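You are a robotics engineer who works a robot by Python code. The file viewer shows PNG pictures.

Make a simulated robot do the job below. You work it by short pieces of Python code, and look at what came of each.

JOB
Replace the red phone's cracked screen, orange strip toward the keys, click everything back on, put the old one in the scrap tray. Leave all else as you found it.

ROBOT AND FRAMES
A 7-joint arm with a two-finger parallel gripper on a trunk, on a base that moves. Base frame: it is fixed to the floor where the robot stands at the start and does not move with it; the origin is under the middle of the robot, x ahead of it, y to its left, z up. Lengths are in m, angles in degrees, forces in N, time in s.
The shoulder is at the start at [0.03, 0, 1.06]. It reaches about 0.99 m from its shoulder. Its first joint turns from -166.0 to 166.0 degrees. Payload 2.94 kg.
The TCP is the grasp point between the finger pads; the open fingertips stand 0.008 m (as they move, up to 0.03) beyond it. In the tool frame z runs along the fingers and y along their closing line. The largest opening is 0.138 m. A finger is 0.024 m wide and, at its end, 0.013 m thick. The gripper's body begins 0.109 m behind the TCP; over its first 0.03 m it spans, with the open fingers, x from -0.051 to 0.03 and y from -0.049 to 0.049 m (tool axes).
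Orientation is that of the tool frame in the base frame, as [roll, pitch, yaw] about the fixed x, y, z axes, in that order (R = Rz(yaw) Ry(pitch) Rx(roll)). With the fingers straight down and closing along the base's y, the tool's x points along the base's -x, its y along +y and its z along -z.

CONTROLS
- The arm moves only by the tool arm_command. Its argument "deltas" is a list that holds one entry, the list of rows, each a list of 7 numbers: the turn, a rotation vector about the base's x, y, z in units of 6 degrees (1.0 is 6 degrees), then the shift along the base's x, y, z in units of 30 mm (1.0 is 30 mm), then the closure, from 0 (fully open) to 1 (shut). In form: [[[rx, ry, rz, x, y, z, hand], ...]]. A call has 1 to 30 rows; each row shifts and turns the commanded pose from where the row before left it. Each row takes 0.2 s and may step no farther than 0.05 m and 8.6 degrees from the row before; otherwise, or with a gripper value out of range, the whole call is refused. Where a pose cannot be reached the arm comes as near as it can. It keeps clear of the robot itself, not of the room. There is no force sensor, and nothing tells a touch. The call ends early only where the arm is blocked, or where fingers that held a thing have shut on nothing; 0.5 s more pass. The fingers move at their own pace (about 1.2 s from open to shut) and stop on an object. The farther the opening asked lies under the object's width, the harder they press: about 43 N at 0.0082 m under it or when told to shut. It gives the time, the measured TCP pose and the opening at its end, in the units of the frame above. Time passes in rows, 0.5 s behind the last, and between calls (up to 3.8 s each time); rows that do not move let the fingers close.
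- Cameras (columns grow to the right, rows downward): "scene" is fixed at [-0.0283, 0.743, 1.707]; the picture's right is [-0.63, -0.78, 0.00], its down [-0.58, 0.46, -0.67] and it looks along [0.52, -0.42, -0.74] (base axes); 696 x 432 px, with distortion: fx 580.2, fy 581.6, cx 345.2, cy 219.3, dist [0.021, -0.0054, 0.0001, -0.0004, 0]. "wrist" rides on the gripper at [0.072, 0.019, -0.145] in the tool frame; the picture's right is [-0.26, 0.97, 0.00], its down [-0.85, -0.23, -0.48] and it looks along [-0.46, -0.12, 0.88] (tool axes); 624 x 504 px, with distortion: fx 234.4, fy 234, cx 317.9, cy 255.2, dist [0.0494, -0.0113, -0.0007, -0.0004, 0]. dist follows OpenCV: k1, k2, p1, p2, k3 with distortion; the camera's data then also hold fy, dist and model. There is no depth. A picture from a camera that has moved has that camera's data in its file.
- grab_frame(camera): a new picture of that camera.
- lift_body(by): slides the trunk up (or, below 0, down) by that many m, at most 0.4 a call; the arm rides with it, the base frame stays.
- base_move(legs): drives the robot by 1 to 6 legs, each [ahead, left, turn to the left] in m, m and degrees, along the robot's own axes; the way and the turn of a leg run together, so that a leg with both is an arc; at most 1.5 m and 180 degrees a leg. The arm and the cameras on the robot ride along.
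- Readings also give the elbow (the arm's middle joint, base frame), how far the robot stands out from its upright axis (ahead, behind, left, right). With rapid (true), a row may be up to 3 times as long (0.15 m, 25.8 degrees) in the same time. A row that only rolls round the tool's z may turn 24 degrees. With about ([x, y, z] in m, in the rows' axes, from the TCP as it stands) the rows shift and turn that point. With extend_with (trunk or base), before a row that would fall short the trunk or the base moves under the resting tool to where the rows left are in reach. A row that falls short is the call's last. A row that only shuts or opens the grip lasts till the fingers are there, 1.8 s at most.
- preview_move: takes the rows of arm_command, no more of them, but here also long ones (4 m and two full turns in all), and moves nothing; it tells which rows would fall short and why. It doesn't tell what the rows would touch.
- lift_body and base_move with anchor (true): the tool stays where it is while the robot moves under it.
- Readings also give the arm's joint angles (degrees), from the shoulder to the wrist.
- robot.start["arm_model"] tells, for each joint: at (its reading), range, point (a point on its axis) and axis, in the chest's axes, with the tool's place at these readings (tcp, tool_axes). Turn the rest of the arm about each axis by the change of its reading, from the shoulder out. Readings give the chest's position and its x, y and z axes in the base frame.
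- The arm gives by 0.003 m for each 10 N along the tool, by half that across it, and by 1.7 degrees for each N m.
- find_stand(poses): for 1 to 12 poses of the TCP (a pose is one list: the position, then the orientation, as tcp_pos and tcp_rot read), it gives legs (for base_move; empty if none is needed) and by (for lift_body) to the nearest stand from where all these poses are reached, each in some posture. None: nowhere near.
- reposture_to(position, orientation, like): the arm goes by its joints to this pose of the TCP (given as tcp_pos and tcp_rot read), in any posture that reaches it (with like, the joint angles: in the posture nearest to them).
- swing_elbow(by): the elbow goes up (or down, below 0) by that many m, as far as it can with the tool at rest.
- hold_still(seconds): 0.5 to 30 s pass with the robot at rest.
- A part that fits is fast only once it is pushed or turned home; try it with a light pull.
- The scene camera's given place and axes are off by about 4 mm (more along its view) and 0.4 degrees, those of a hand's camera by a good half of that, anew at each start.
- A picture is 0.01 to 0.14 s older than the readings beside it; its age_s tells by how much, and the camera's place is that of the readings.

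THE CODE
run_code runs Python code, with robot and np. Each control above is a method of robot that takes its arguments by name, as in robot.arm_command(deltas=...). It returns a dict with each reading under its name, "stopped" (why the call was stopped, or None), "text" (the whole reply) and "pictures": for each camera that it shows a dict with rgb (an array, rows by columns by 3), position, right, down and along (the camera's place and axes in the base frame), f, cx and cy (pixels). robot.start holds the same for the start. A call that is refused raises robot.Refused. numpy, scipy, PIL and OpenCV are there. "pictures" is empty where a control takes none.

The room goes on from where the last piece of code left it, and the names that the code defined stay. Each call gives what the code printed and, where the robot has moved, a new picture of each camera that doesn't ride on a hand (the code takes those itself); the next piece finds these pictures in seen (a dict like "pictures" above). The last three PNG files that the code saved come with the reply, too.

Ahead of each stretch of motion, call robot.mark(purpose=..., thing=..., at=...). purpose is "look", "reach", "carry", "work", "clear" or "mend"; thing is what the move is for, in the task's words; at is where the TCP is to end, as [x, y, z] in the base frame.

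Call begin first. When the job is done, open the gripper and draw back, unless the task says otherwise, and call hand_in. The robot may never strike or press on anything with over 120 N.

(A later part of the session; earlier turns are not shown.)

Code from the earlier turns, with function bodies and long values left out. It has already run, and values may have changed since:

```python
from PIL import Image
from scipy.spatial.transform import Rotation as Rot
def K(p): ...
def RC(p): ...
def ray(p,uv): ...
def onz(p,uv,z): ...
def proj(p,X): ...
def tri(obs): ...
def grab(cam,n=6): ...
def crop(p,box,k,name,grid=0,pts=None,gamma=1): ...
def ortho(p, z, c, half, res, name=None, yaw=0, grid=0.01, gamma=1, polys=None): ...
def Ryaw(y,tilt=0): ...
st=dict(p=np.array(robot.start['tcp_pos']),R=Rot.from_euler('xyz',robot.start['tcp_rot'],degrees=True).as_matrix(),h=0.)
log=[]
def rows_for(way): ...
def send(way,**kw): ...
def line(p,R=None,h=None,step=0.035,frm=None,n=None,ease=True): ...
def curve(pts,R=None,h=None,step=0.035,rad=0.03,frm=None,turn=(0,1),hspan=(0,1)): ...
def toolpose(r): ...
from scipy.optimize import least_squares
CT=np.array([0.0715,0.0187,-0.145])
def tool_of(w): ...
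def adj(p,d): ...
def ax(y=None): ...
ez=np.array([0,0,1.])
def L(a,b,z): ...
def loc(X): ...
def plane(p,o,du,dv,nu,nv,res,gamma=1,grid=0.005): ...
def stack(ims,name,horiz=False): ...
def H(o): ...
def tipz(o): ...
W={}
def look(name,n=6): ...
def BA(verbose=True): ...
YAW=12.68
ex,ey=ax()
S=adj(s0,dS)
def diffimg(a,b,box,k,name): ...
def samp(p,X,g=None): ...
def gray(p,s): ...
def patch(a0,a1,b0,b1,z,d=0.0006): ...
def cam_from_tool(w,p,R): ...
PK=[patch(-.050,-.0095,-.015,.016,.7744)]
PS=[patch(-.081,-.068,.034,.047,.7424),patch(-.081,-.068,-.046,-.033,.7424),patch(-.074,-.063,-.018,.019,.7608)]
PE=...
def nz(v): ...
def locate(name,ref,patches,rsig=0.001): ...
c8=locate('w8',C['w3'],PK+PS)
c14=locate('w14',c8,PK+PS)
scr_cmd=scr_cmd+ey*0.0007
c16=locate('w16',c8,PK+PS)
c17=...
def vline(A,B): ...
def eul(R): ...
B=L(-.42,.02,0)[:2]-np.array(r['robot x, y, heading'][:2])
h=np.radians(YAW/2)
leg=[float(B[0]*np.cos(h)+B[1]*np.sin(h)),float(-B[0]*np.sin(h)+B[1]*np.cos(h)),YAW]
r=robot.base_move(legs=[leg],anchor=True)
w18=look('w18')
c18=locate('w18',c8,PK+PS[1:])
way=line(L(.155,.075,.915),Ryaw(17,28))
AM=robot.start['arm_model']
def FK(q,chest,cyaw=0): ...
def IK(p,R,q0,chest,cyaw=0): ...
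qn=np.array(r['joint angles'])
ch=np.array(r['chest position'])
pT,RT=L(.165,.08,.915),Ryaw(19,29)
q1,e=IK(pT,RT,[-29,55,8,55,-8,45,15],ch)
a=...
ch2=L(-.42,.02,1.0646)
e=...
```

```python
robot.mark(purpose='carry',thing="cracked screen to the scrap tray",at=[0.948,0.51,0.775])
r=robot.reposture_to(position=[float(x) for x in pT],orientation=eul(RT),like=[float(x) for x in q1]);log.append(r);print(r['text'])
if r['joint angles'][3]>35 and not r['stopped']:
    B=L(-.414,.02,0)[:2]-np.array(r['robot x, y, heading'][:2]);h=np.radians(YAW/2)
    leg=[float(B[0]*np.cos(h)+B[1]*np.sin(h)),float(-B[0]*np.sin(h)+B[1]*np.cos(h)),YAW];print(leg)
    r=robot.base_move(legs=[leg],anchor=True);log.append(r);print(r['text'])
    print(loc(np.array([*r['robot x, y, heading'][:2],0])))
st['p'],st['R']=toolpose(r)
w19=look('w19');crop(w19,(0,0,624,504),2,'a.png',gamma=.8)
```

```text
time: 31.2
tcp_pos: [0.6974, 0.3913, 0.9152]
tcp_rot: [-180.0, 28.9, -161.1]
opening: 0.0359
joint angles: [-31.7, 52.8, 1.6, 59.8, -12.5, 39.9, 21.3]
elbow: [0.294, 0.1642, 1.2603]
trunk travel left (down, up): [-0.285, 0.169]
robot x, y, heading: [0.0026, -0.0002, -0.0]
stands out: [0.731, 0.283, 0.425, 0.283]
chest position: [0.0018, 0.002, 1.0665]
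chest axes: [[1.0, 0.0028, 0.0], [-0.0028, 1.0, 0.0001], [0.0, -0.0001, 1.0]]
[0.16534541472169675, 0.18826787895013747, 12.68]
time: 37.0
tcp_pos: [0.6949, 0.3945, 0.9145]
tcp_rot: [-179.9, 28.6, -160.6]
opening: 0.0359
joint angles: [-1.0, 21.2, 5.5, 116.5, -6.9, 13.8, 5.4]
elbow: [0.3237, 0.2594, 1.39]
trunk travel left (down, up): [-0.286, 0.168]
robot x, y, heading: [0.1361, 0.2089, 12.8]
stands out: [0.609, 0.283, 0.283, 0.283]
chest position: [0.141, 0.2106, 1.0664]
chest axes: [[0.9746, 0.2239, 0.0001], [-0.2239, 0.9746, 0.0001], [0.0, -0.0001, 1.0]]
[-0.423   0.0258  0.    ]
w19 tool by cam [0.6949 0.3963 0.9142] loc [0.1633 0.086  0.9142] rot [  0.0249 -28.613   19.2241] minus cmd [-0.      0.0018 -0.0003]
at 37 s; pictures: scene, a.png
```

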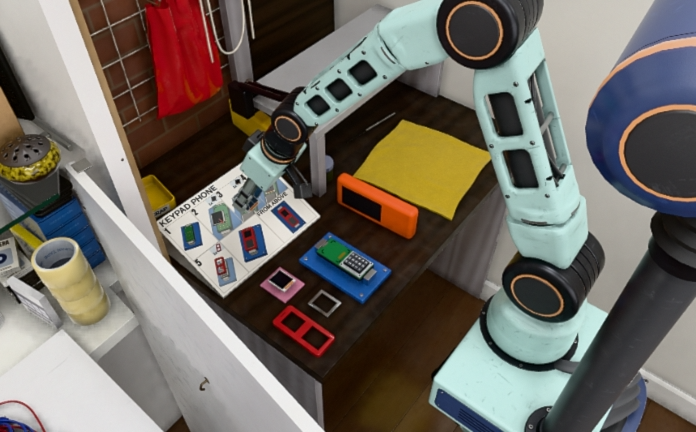

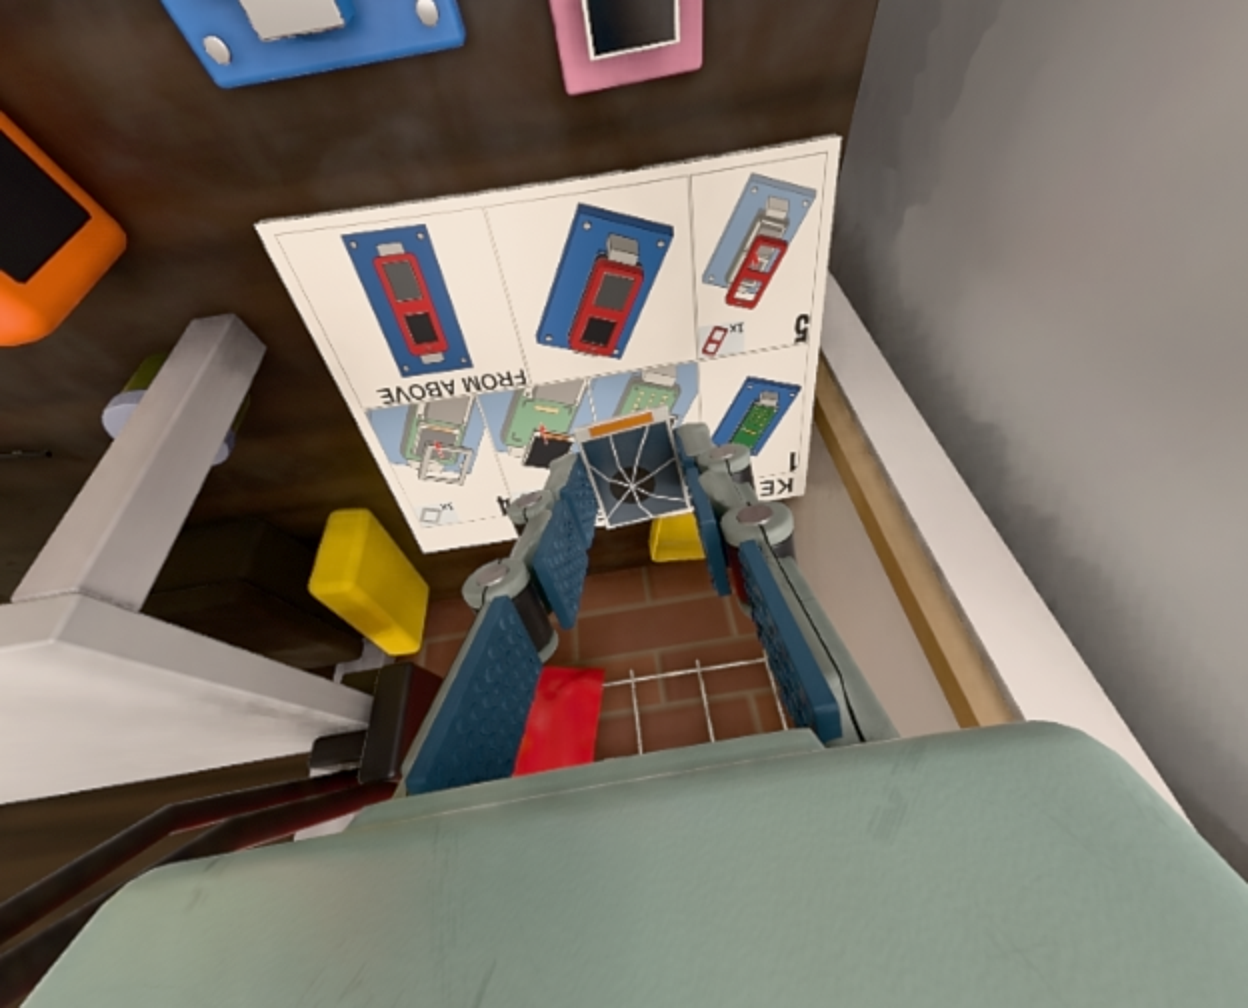

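```python
ch2=np.array(r['chest position']);cy=np.degrees(np.arctan2(.2239,.9746))
RT=Ryaw(12,31.5)
def tcp_for(a,b,z,R): return L(a,b,z)-R[:,2]*.03
way=curve([tcp_for(.40,.135,.875,RT),tcp_for(.445,.142,.795,RT)],RT,step=0.045,rad=0.05,turn=(0,.7))
q=np.array(r['joint angles'])
for p,R,_ in way+[(tcp_for(.454,.142,.747,RT),RT,0)]:
    q,e=IK(p,R,q,ch2,cy);print(loc(p+R[:,2]*.03),q.round(0),round(e,1),'cam',loc(p+R@CT))
pv=robot.preview_move(deltas=[rows_for(way+[(tcp_for(.454,.142,.747,RT),RT,st['h'])])])['text'];print(pv)
if 'would fall short' not in pv:
    r=send(way);print(r['text'])
    w20=look('w20');crop(w20,(0,0,624,504),2,'a.png',gamma=.8)
    ortho(w20,0.759,L(.46,0.14,0),(0.1,0.1),0.0002,'b.png',yaw=YAW,grid=.01,gamma=.8)
    crop(grab('scene'),(110,100,290,280),6,'c.png')
```

```text
[0.1902 0.0887 0.8874] [ -2.  23.   5. 114.  -7.  14.   6.] 0.0 cam [0.0421 0.0916 1.0063]
[0.2149 0.0942 0.8859] [ -4.  26.   3. 109.  -8.  16.   8.] 0.0 cam [0.0661 0.0992 1.004 ]
[0.2484 0.1016 0.884 ] [ -6.  30.   1. 102.  -8.  18.  10.] 0.0 cam [0.0988 0.1095 1.0009]
[0.2877 0.1102 0.8816] [-8. 36.  0. 94. -8. 21. 12.] 0.0 cam [0.1373 0.1216 0.9972]
[0.33   0.1195 0.8792] [-9. 42. -1. 83. -8. 25. 14.] 0.0 cam [0.1788 0.1346 0.9932]
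[0.372  0.1287 0.8747] [-10.  48.  -2.  72.  -8.  29.  16.] 0.0 cam [0.2201 0.1475 0.9872]
[0.4064 0.1357 0.8559] [-11.  56.  -2.  61.  -7.  33.  16.] 0.0 cam [0.2542 0.1562 0.9677]
[0.4262 0.1391 0.8284] [-10.  62.  -2.  53.  -7.  34.  16.] 0.0 cam [0.274  0.1596 0.9403]
[0.4385 0.141  0.8065] [-10.  67.  -2.  47.  -7.  35.  16.] 0.0 cam [0.2864 0.1615 0.9184]
[0.445 0.142 0.795] [-10.  70.  -2.  43.  -7.  36.  16.] 0.0 cam [0.2928 0.1625 0.9069]
[0.454 0.142 0.747] [-10.  78.  -1.  36.  -7.  36.  16.] 0.0 cam [0.3018 0.1625 0.8589]
every row is in reach
n 10 t 39.5 cmd [0.9421 0.5095 0.8206] meas [0.9422, 0.5111, 0.8211] [180.0, 31.9, -168.1] open 0.0359 stopped None
time: 39.5
tcp_pos: [0.9422, 0.5111, 0.8211]
tcp_rot: [180.0, 31.9, -168.1]
opening: 0.0359
joint angles: [-10.6, 69.6, -2.2, 43.8, -6.8, 35.4, 15.8]
elbow: [0.49, 0.3587, 1.1572]
joints allow a turn about the tool's z of: [180.0, -200.0]
trunk travel left (down, up): [-0.286, 0.168]
robot x, y, heading: [0.1361, 0.2089, 12.8]
stands out: [0.874, 0.283, 0.283, 0.283]
chest position: [0.141, 0.2107, 1.0664]
chest axes: [[0.9746, 0.2239, 0.0001], [-0.2239, 0.9746, 0.0], [-0.0001, 0.0, 1.0]]
w20 tool by cam [0.9413 0.5128 0.8192] loc [0.4293 0.1456 0.8192] rot [  0.0051 -31.7439  11.9999] minus cmd [-0.0008  0.0033 -0.0014]
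at 39 s; pictures: scene, a.png, b.png, c.png
```

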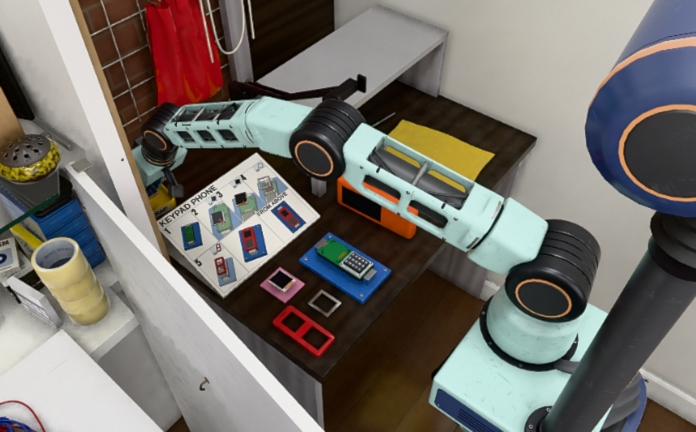

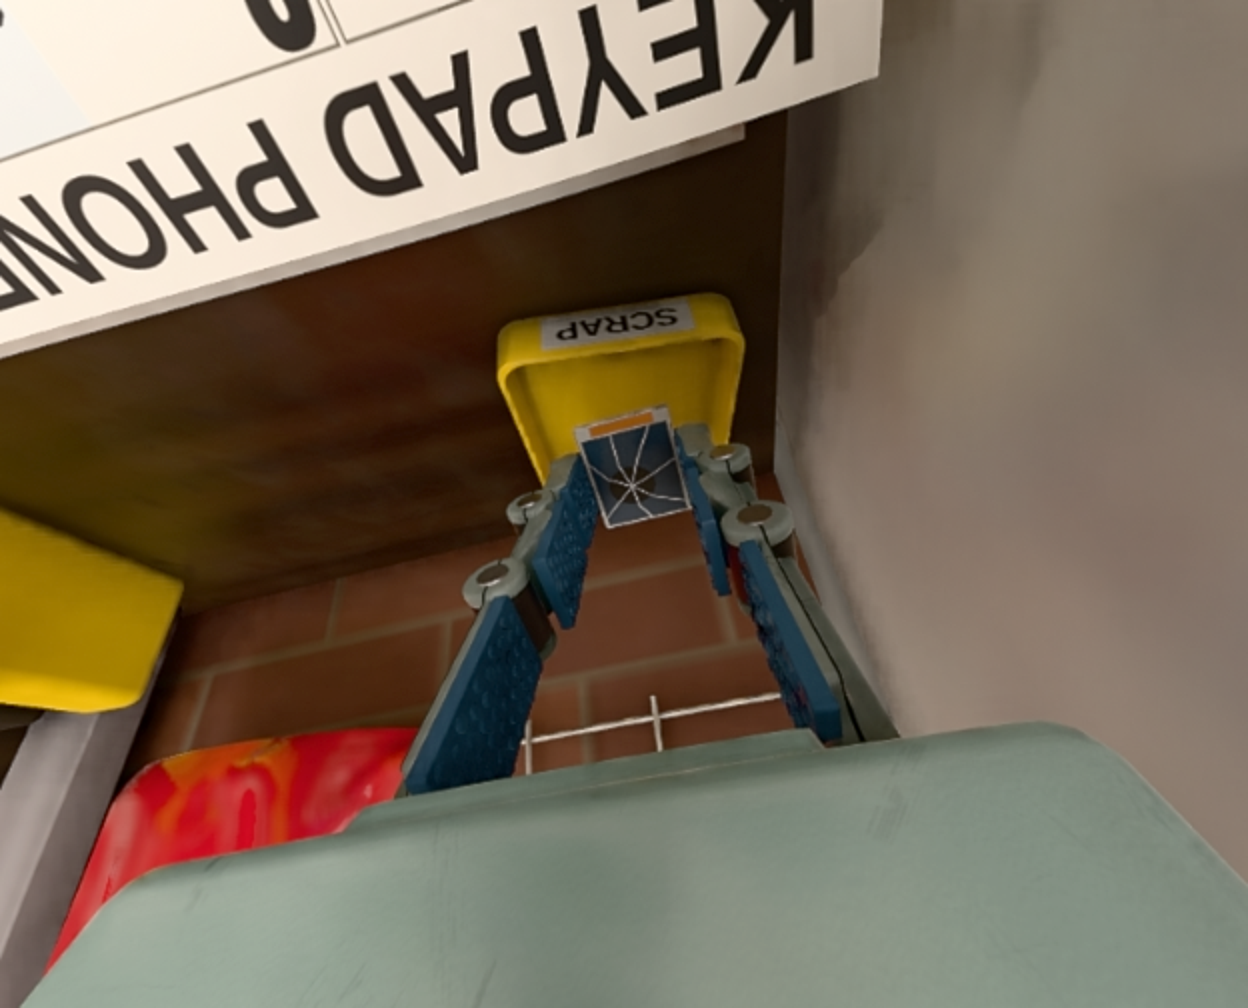

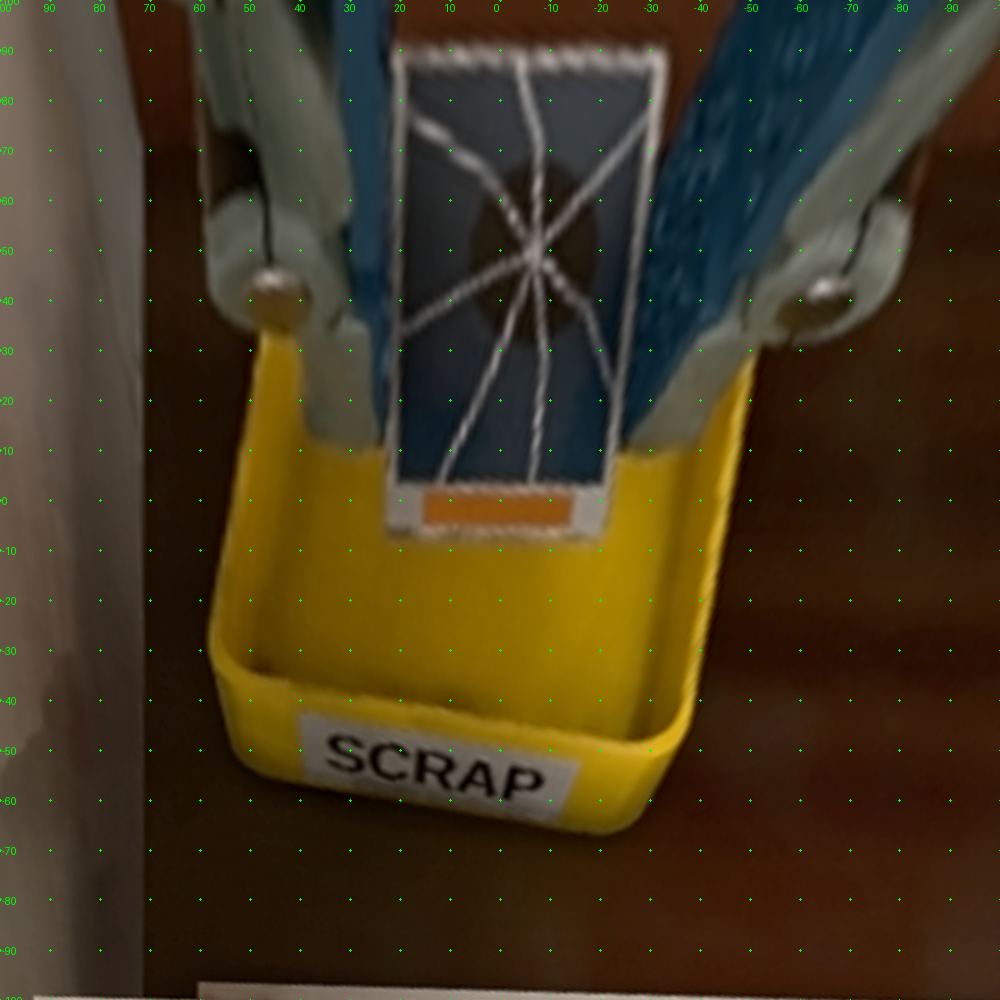

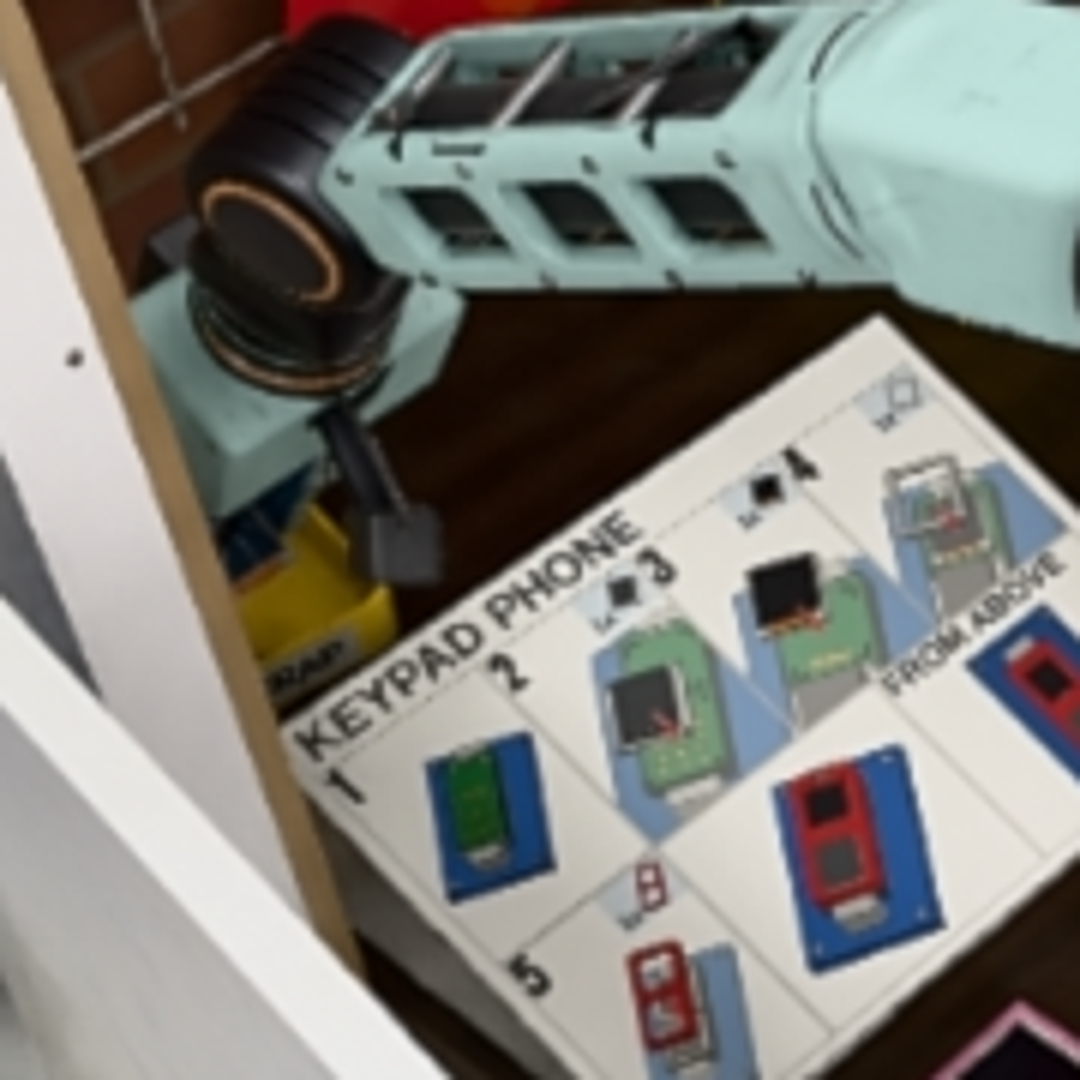

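```python
pR=tcp_for(.458,.142,.7475,RT)
robot.mark(purpose='carry',thing="cracked screen to the scrap tray",at=list(pR))
way=line(pR,n=5);pv=robot.preview_move(deltas=[rows_for(way)])['text'];print(pv)
r=send(way);print(r['joint angles'])
w21=look('w21',3);crop(w21,(150,20,500,330),3,'a.png',gamma=.7)
if not r['stopped']:
    robot.mark(purpose='clear',thing="cracked screen",at=list(pR))
    r=send([(pR,RT,H(0.046))])
    w22=look('w22',3);crop(w22,(150,20,500,330),3,'b.png',gamma=.7)
```

```text
every row is in reach
n 5 t 40.8 cmd [0.9548 0.5123 0.7731] meas [0.955, 0.5131, 0.7724] [180.0, 31.8, -168.1] open 0.0359 stopped None
[-10.1, 78.5, -2.0, 33.7, -6.6, 36.7, 15.4]
w21 tool by cam [0.955  0.514  0.7724] loc [0.4429 0.1437 0.7724] rot [  0.004  -31.772   12.1334] minus cmd [ 0.0002  0.0016 -0.0007]
n 1 t 41.4 cmd [0.9548 0.5123 0.7731] meas [0.955, 0.5132, 0.7727] [180.0, 31.8, -168.1] open 0.0458 stopped None
w22 tool by cam [0.9549 0.514  0.7727] loc [0.4428 0.1437 0.7727] rot [ -0.0107 -31.796   12.149 ] minus cmd [ 0.0002  0.0016 -0.0003]
at 41 s; pictures: scene, a.png, b.png
```

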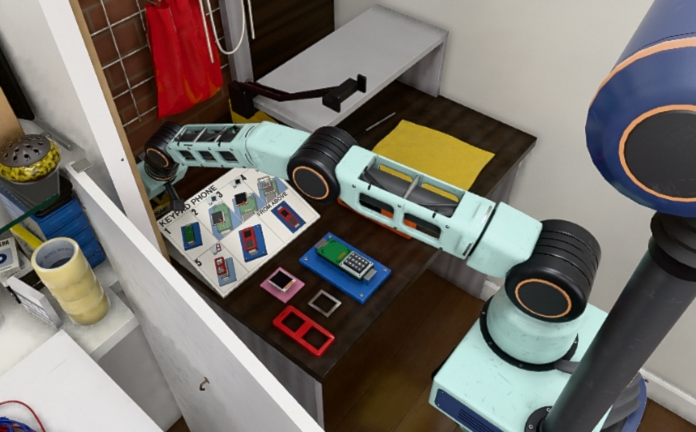

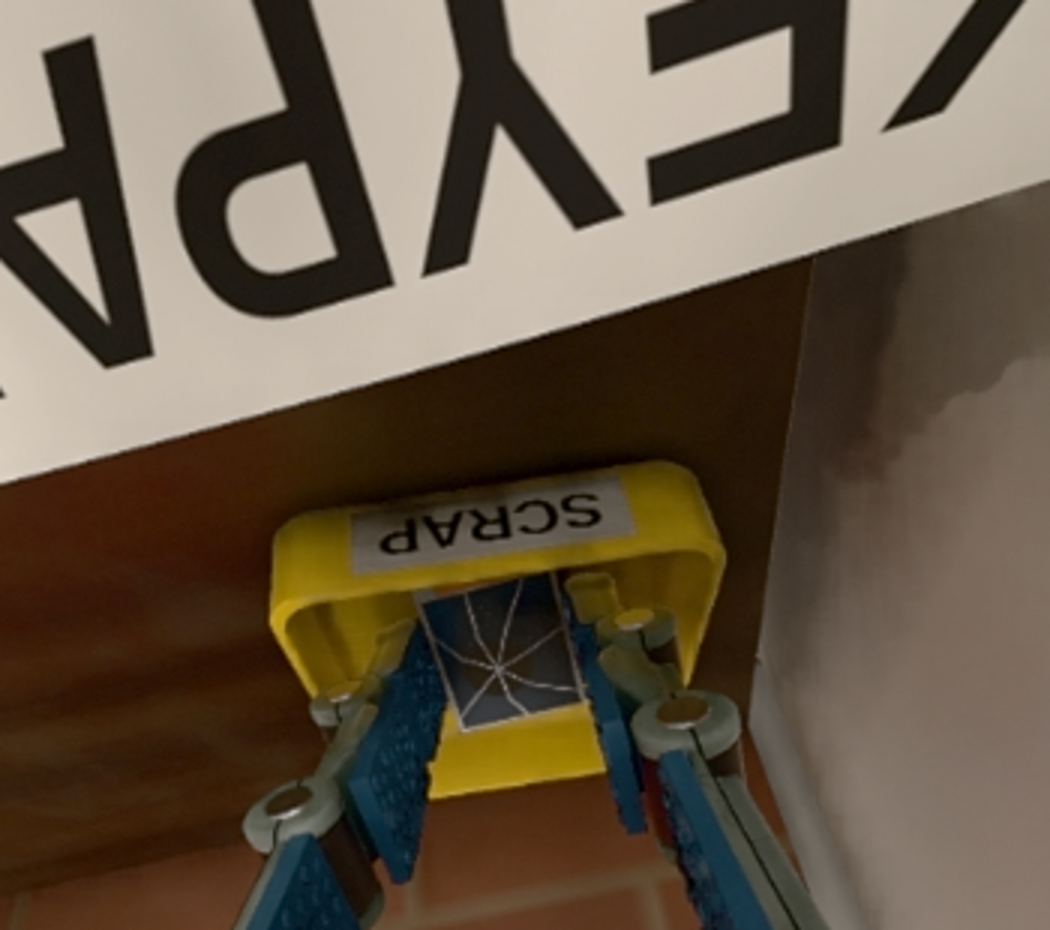

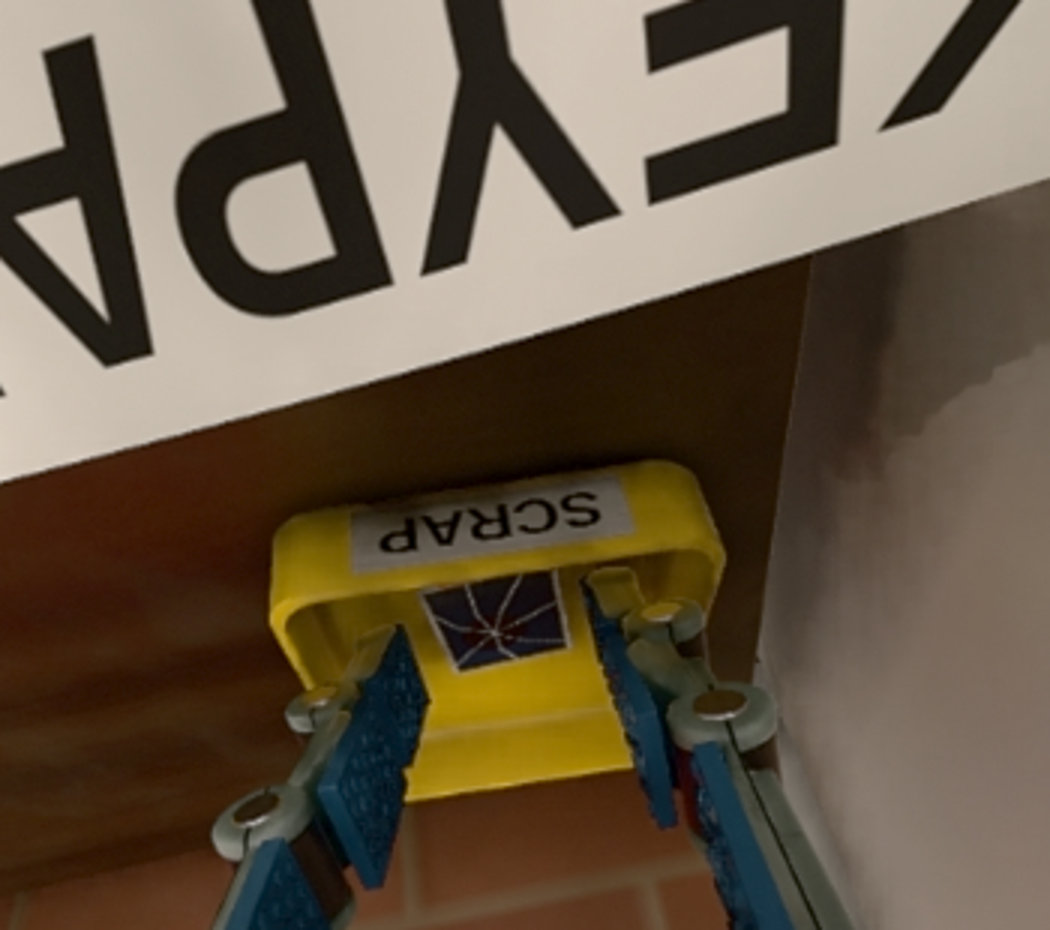

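```python
RV=Ryaw(12.55)
robot.mark(purpose='reach',thing="new screen",at=list(L(.0722,.1156,.7746)))
way=curve([L(.42,.138,.895),L(.25,.125,.895),L(.0722,.1146,.85),L(.0722,.1146,.786)],RV,H(0.047),step=0.045,rad=0.06,turn=(.2,.88))
for p,R,_ in way: print(loc(p+R[:,2]*.03),'cam',loc(p+R@CT))
pv=robot.preview_move(deltas=[rows_for(way)])['text'];print(pv)
if 'would fall short' not in pv:
    r=send(way);print(r['joint angles'])
    w23=look('w23');crop(w23,(0,0,624,504),2,'a.png',gamma=.8)
    ortho(w23,0.7477,L(.072,0.116,0),(0.04,0.04),0.0001,'b.png',yaw=YAW,grid=.005)
```

```text
[0.456  0.1416 0.7583] cam [0.3039 0.1621 0.8702]
[0.4525 0.141  0.7774] cam [0.3004 0.1615 0.8892]
[0.4477 0.1401 0.8035] cam [0.2956 0.1606 0.9154]
[0.4387 0.1388 0.8347] cam [0.2866 0.1593 0.9465]
[0.4125 0.1363 0.8607] cam [0.2647 0.1567 0.9783]
[0.3711 0.1331 0.8679] cam [0.2313 0.1533 0.9949]
[0.326  0.1299 0.8671] cam [0.1952 0.1498 1.0034]
[0.2796 0.1266 0.8648] cam [0.1587 0.1463 1.01  ]
[0.2334 0.1236 0.8585] cam [0.123  0.1432 1.0119]
[0.1891 0.1211 0.8488] cam [0.0894 0.1404 1.0093]
[0.1475 0.1188 0.8384] cam [0.0584 0.1379 1.0051]
[0.11   0.1167 0.8279] cam [0.0308 0.1357 0.9995]
[0.0814 0.1151 0.8106] cam [0.0099 0.134  0.9856]
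[0.0722 0.1146 0.7864] cam [0.0007 0.1335 0.9614]
[0.0722 0.1146 0.767 ] cam [0.0007 0.1335 0.942 ]
[0.0722 0.1146 0.756 ] cam [0.0007 0.1335 0.931 ]
every row is in reach
n 16 t 45.1 cmd [0.5997 0.4042 0.786 ] meas [0.5994, 0.4065, 0.7877] [-179.9, 0.1, -167.3] open 0.0458 stopped None
[-9.3, 37.2, 1.9, 109.0, -2.2, 33.8, 12.9]
w23 tool by cam [0.5988 0.4069 0.7896] loc [0.0719 0.1175 0.7896] rot [-0.1169 -0.0643 12.7666] minus cmd [-0.0009  0.0027  0.0036]
at 45 s; pictures: scene, a.png, b.png
```

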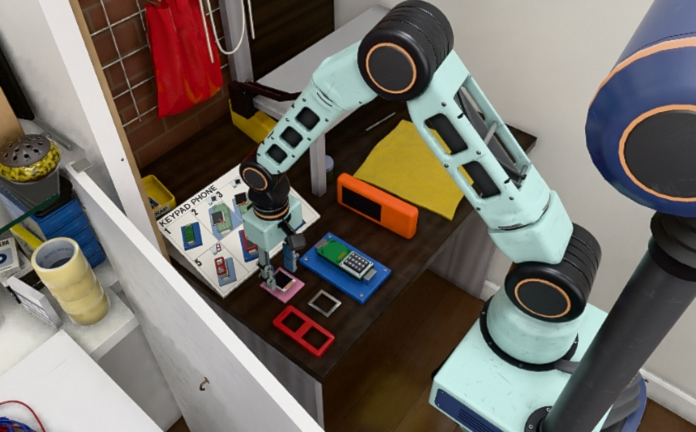

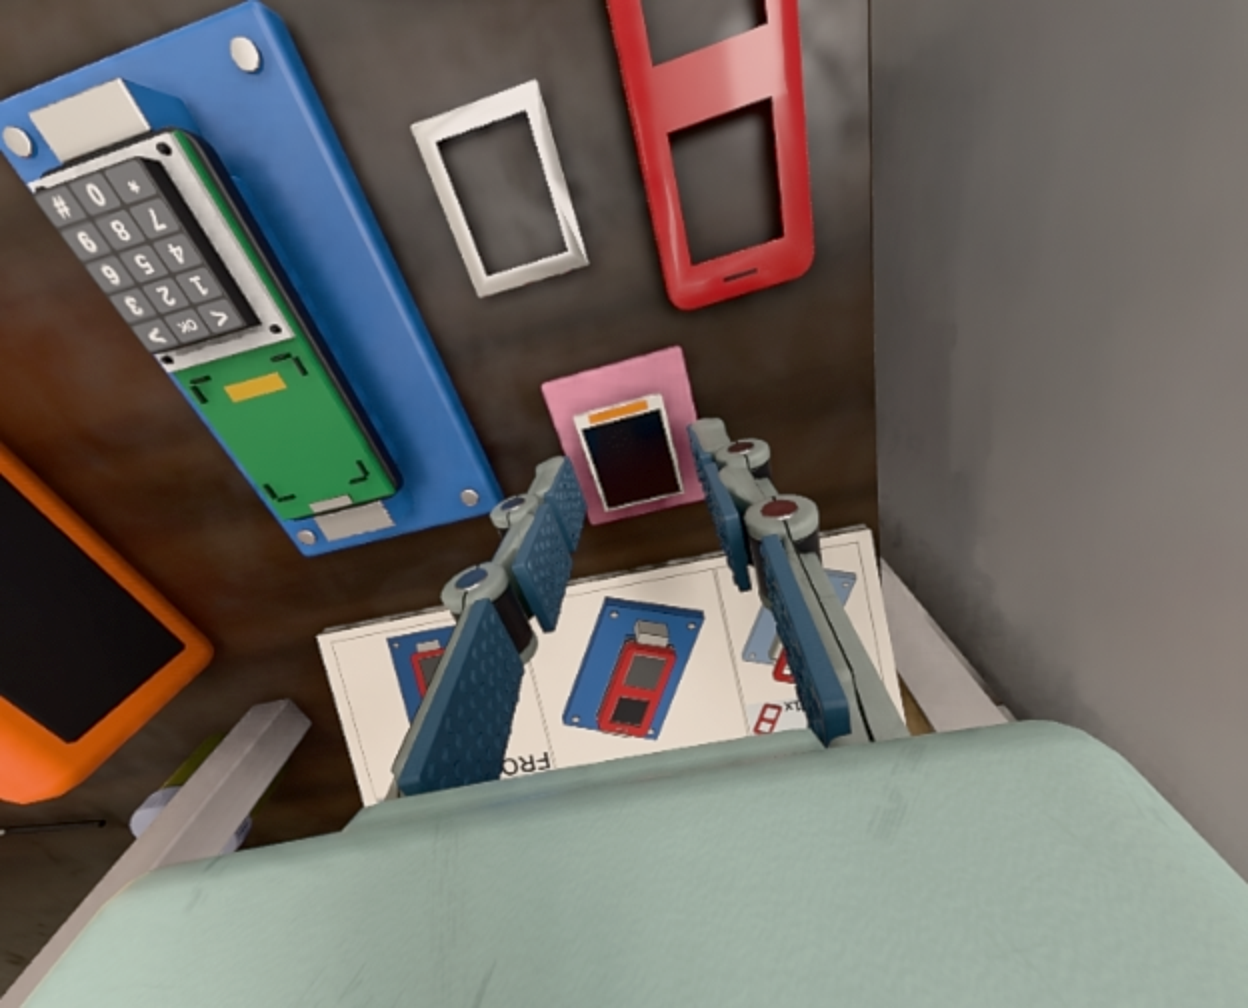

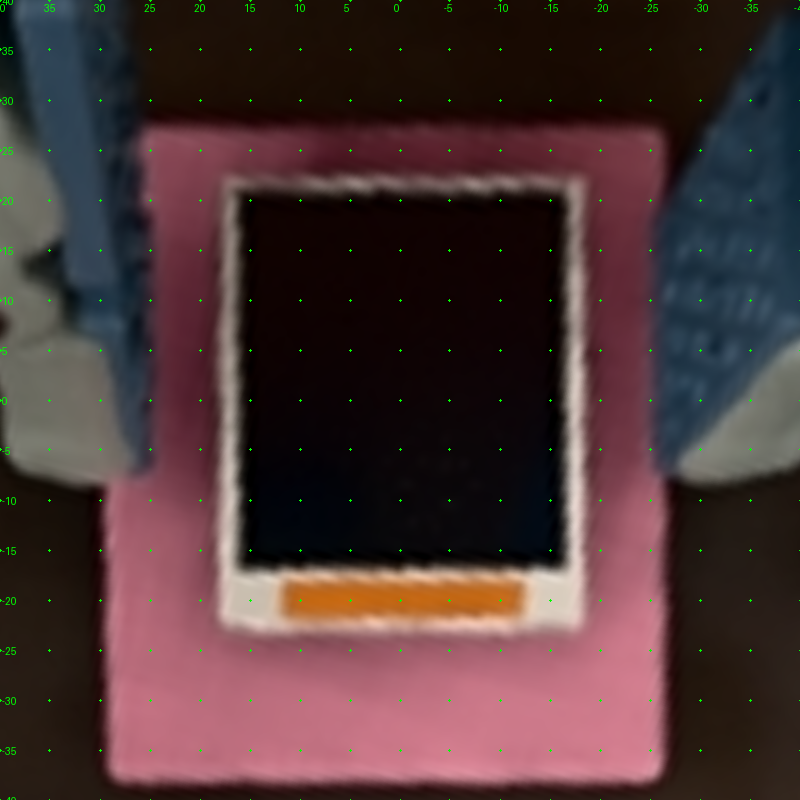

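```python
PN=[patch(.047,.098,.095,.136,.7477,.0008)]
c23=locate('w23',c17,PK+PS+PN)
d=L(.0716,.1157,.7746)-W['w23']['p'];print(d)
if np.linalg.norm(d[:2])<0.004:
    r=send(line(st['p']+d+ez*0.0007,h=H(0.043),n=3))
    look('w24');c24=locate('w24',c23,PK+PS+PN)
    def inhand(name,ref): 
        q=dict(ref);q['rgb']=W[name]['w']['rgb'];return q
    def pair(a,b,z,c,half,res,name):
        ortho(a,z,c,half,res,name,yaw=YAW,grid=.005);A=Image.open(name).copy()
        ortho(b,z,c,half,res,name,yaw=YAW,grid=.005);stack([A,Image.open(name).copy()],name,True)
    pair(c16,inhand('w24',c16),.7697,L(.0245,0,0),(.032,.03),.00008,'a.png')
```

```text
w23 TRUE tool loc [ 72.39 117.57 788.84] rot [-0.09 -0.05 12.74] cmd loc [ 72.2 114.6 786. ] rms 0.382
[-0.0004 -0.002  -0.0142]
n 3 t 46.1 cmd [0.5994 0.4022 0.7725] meas [0.5978, 0.4047, 0.773] [-179.9, 0.1, -167.3] open 0.0435 stopped None
w24 tool by cam [0.5971 0.4052 0.7735] loc [0.0699 0.1162 0.7735] rot [-0.0561  0.0472 12.725 ] minus cmd [-0.0023  0.0031  0.001 ]
w24 TRUE tool loc [ 71.5  116.16 774.03] rot [-0.04 -0.01 12.72] cmd loc [ 71.41 112.73 772.46] rms 0.419
at 46 s; pictures: scene, a.png
```

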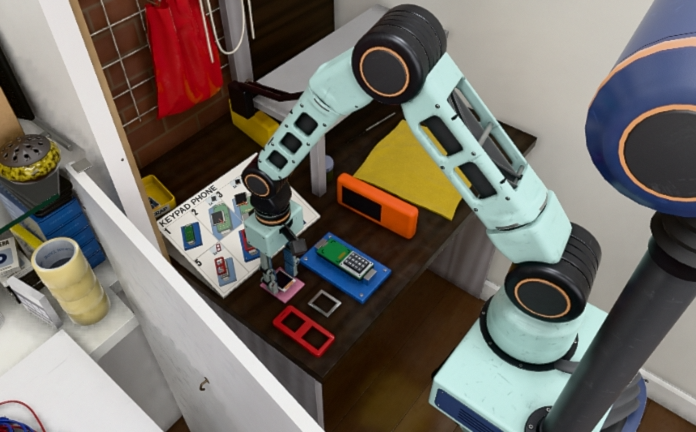

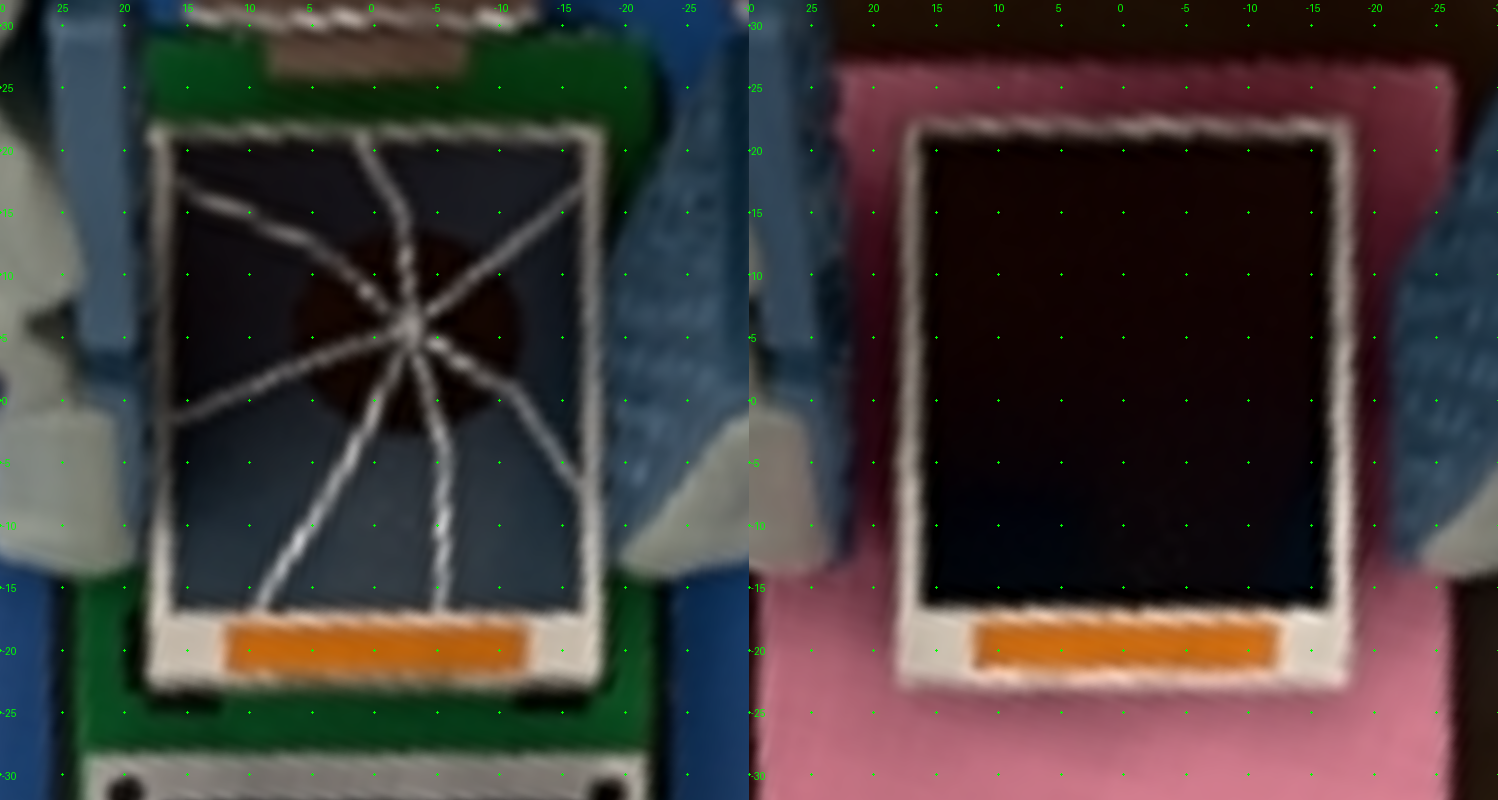

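```python
p=st['p']+ez*0.0004-ey*0.0002
r=send([(p,RV,H(0.038)),(p,RV,H(0.031))])
look('w25',4);c25=locate('w25',c24,PK+PS)
if 0.033<r['opening']<0.0375:
    off=W['w25']['p']-st['p'];print(off)
    seat=W['w16']['p'].copy()
    robot.mark(purpose='carry',thing="new screen",at=list(seat))
    t=seat-off
    r=send(curve([[*p[:2],0.825],[*t[:2],0.828],t+ez*0.009],Ryaw(12.45),step=0.03,rad=0.025))
    look('w26');c26=locate('w26',c14,PK+PS)
    pair(c16,inhand('w26',c16),.7697,L(.0245,0,0),(.032,.03),.00008,'a.png')
    crop(grab('scene'),(255,210,400,320),8,'c.png')
```

```text
n 2 t 47.4 cmd [0.5994 0.402  0.7729] meas [0.5979, 0.4046, 0.7731] [-179.9, 0.1, -167.3] open 0.0358 stopped None
w25 tool by cam [0.5973 0.4052 0.7736] loc [0.07   0.1161 0.7736] rot [-0.0644  0.0149 12.7373] minus cmd [-0.0021  0.0032  0.0007]
w25 TRUE tool loc [ 71.38 116.16 773.99] rot [-0.07 -0.02 12.73] cmd loc [ 71.41 112.53 772.86] rms 0.043
[-0.0008  0.0035  0.0011]
n 9 t 49.6 cmd [0.5784 0.2782 0.8045] meas [0.5779, 0.2807, 0.8038] [-179.9, 0.1, -167.3] open 0.0358 stopped None
w26 tool by cam [0.5774 0.2796 0.8039] loc [ 0.0231 -0.002   0.8039] rot [-0.1567  0.0315 12.8181] minus cmd [-0.001   0.0014 -0.0006]
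w26 TRUE tool loc [ 23.56  -1.38 803.97] rot [-0.1   0.03 12.77] cmd loc [ 23.77  -3.6  804.48] rms 0.290
at 50 s; pictures: scene, a.png, c.png
```

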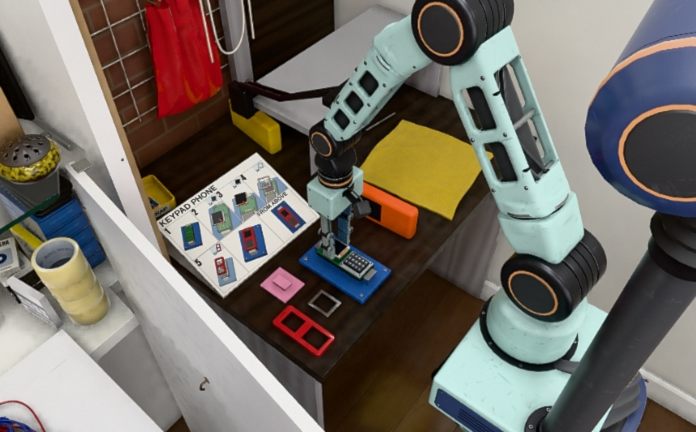

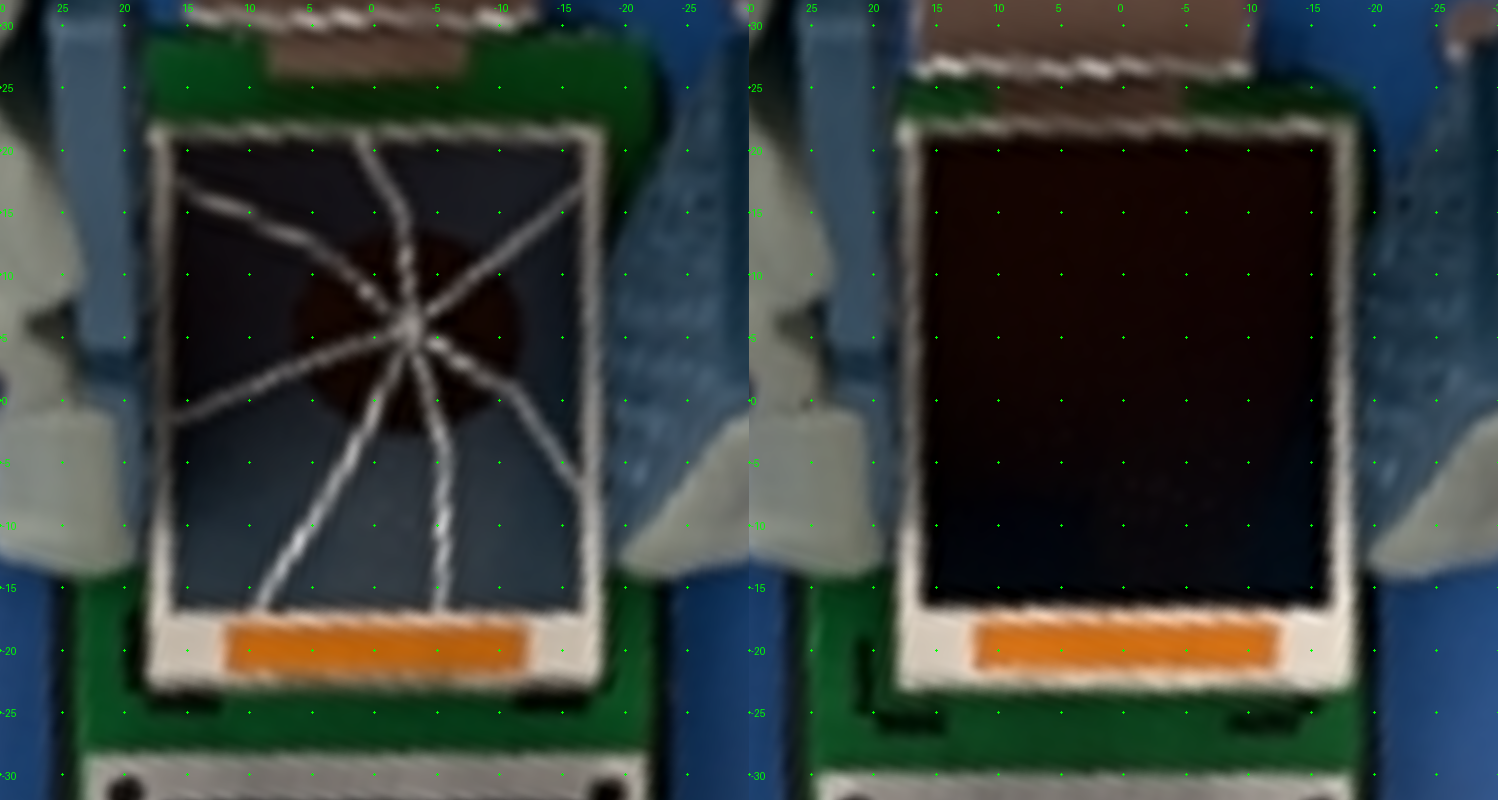

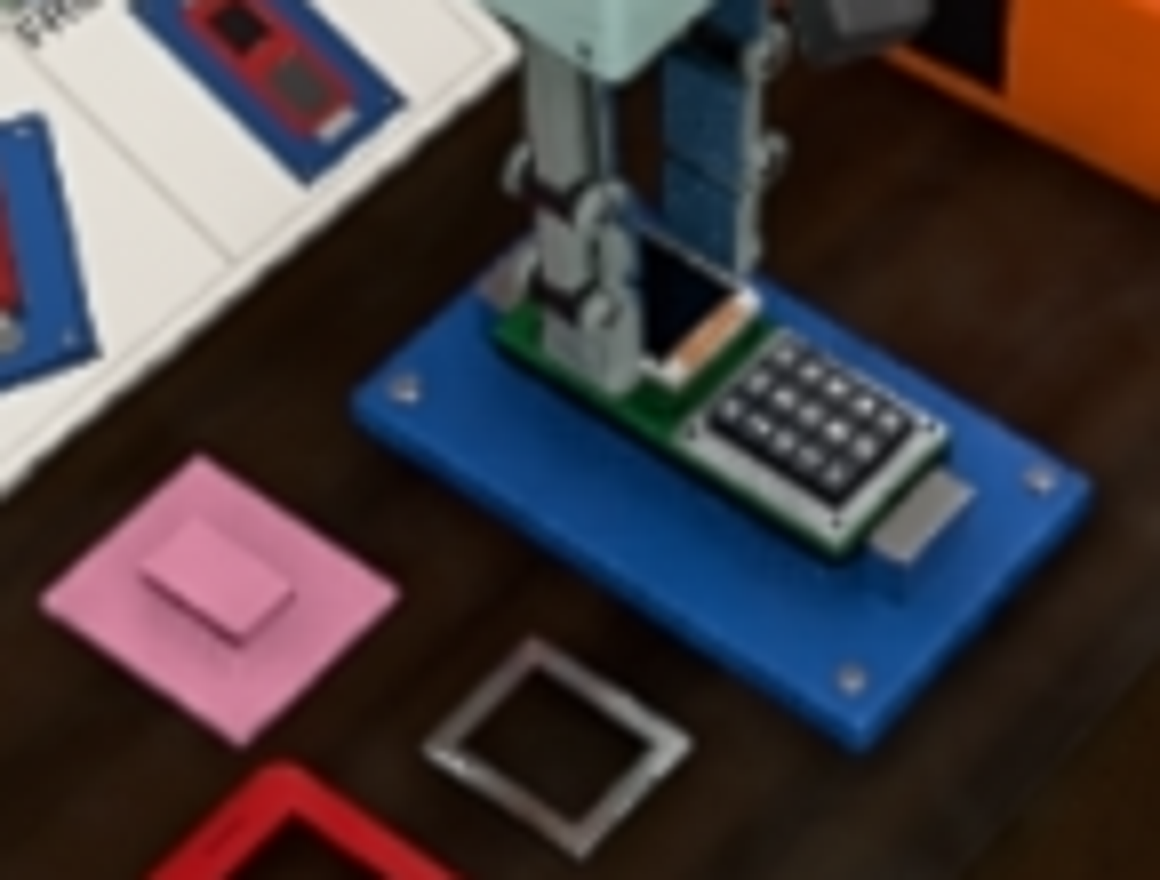

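```python
seat=L(.02365,.0002,.7961)
d=seat+ez*0.0035-W['w26']['p']
r=send(line(st['p']+d,Ryaw(12.33),n=2))
look('w27',4);c27=locate('w27',c16,PK+PS);c27=locate('w27',c16,PK+PE)
```

```text
n 2 t 50.3 cmd [0.5782 0.2798 0.8001] meas [0.5782, 0.2819, 0.7998] [-179.8, 0.0, -167.8] open 0.0358 stopped None
w27 tool by cam [0.578  0.2826 0.8001] loc [0.0244 0.0008 0.8001] rot [-0.0934  0.0254 12.2328] minus cmd [-0.0001  0.0028 -0.    ]
w27 TRUE tool loc [ 24.69  -0.05 800.1 ] rot [-0.07  0.02 12.18] cmd loc [ 23.86  -2.02 800.11] rms 0.228
w27 TRUE tool loc [ 24.7    0.02 800.07] rot [-0.13  0.05 12.26] cmd loc [ 23.86  -2.02 800.11] rms 0.382
at 50 s; pictures: scene
```

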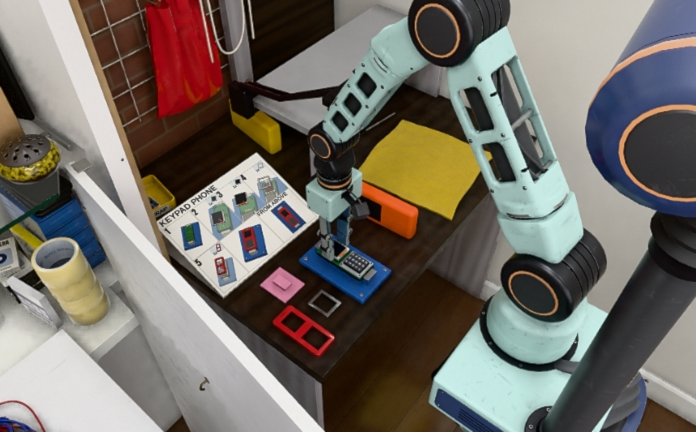

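```python
r=send(line(st['p']-ex*0.0008+ey*0.0002-ez*0.0018,Ryaw(12.58),n=1))
look('w28',4);c28=locate('w28',c16,PK+PS)
```

```text
n 1 t 50.7 cmd [0.5773 0.2798 0.7983] meas [0.5762, 0.2793, 0.7973] [-179.9, 0.1, -167.3] open 0.0358 stopped None
w28 tool by cam [0.5766 0.2811 0.7967] loc [ 0.0226 -0.0004  0.7967] rot [-0.1265  0.0201 12.8444] minus cmd [-0.0007  0.0013 -0.0016]
w28 TRUE tool loc [ 23.4    0.07 797.96] rot [-0.08  0.02 12.76] cmd loc [ 23.06  -1.82 798.31] rms 0.227
at 51 s; pictures: scene
```

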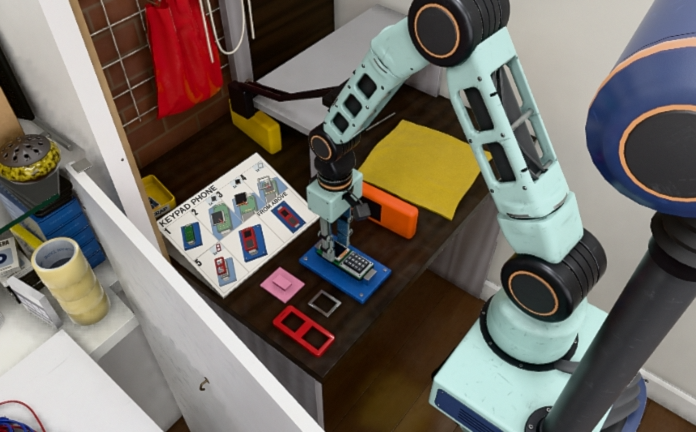

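```python
robot.mark(purpose='work',thing="new screen",at=list(seat))
zero=st['p']+ex*0.0001+ey*0.0001-ez*0.0019
r=send(line(zero-ez*0.0045,n=4,ease=False))
look('w29',4);c29=locate('w29',c16,PK+PS)
pair(c16,c29,.7697,L(.0245,0,0),(.032,.03),.00008,'a.png')
diffimg(c28,c29,(255,170,395,300),6,'b.png')
```

```text
n 4 t 51.6 cmd [0.5774 0.2799 0.7919] meas [0.5768, 0.2802, 0.7951] [180.0, 0.1, -167.3] open 0.0358 stopped None
w29 tool by cam [0.577  0.2817 0.7963] loc [0.0232 0.0001 0.7963] rot [-0.006  -0.1421 12.7377] minus cmd [-0.0004  0.0017  0.0044]
w29 TRUE tool loc [ 23.57   0.12 796.34] rot [ 0.03 -0.12 12.71] cmd loc [ 23.16  -1.72 791.91] rms 0.221
at 52 s; pictures: scene, a.png, b.png
```

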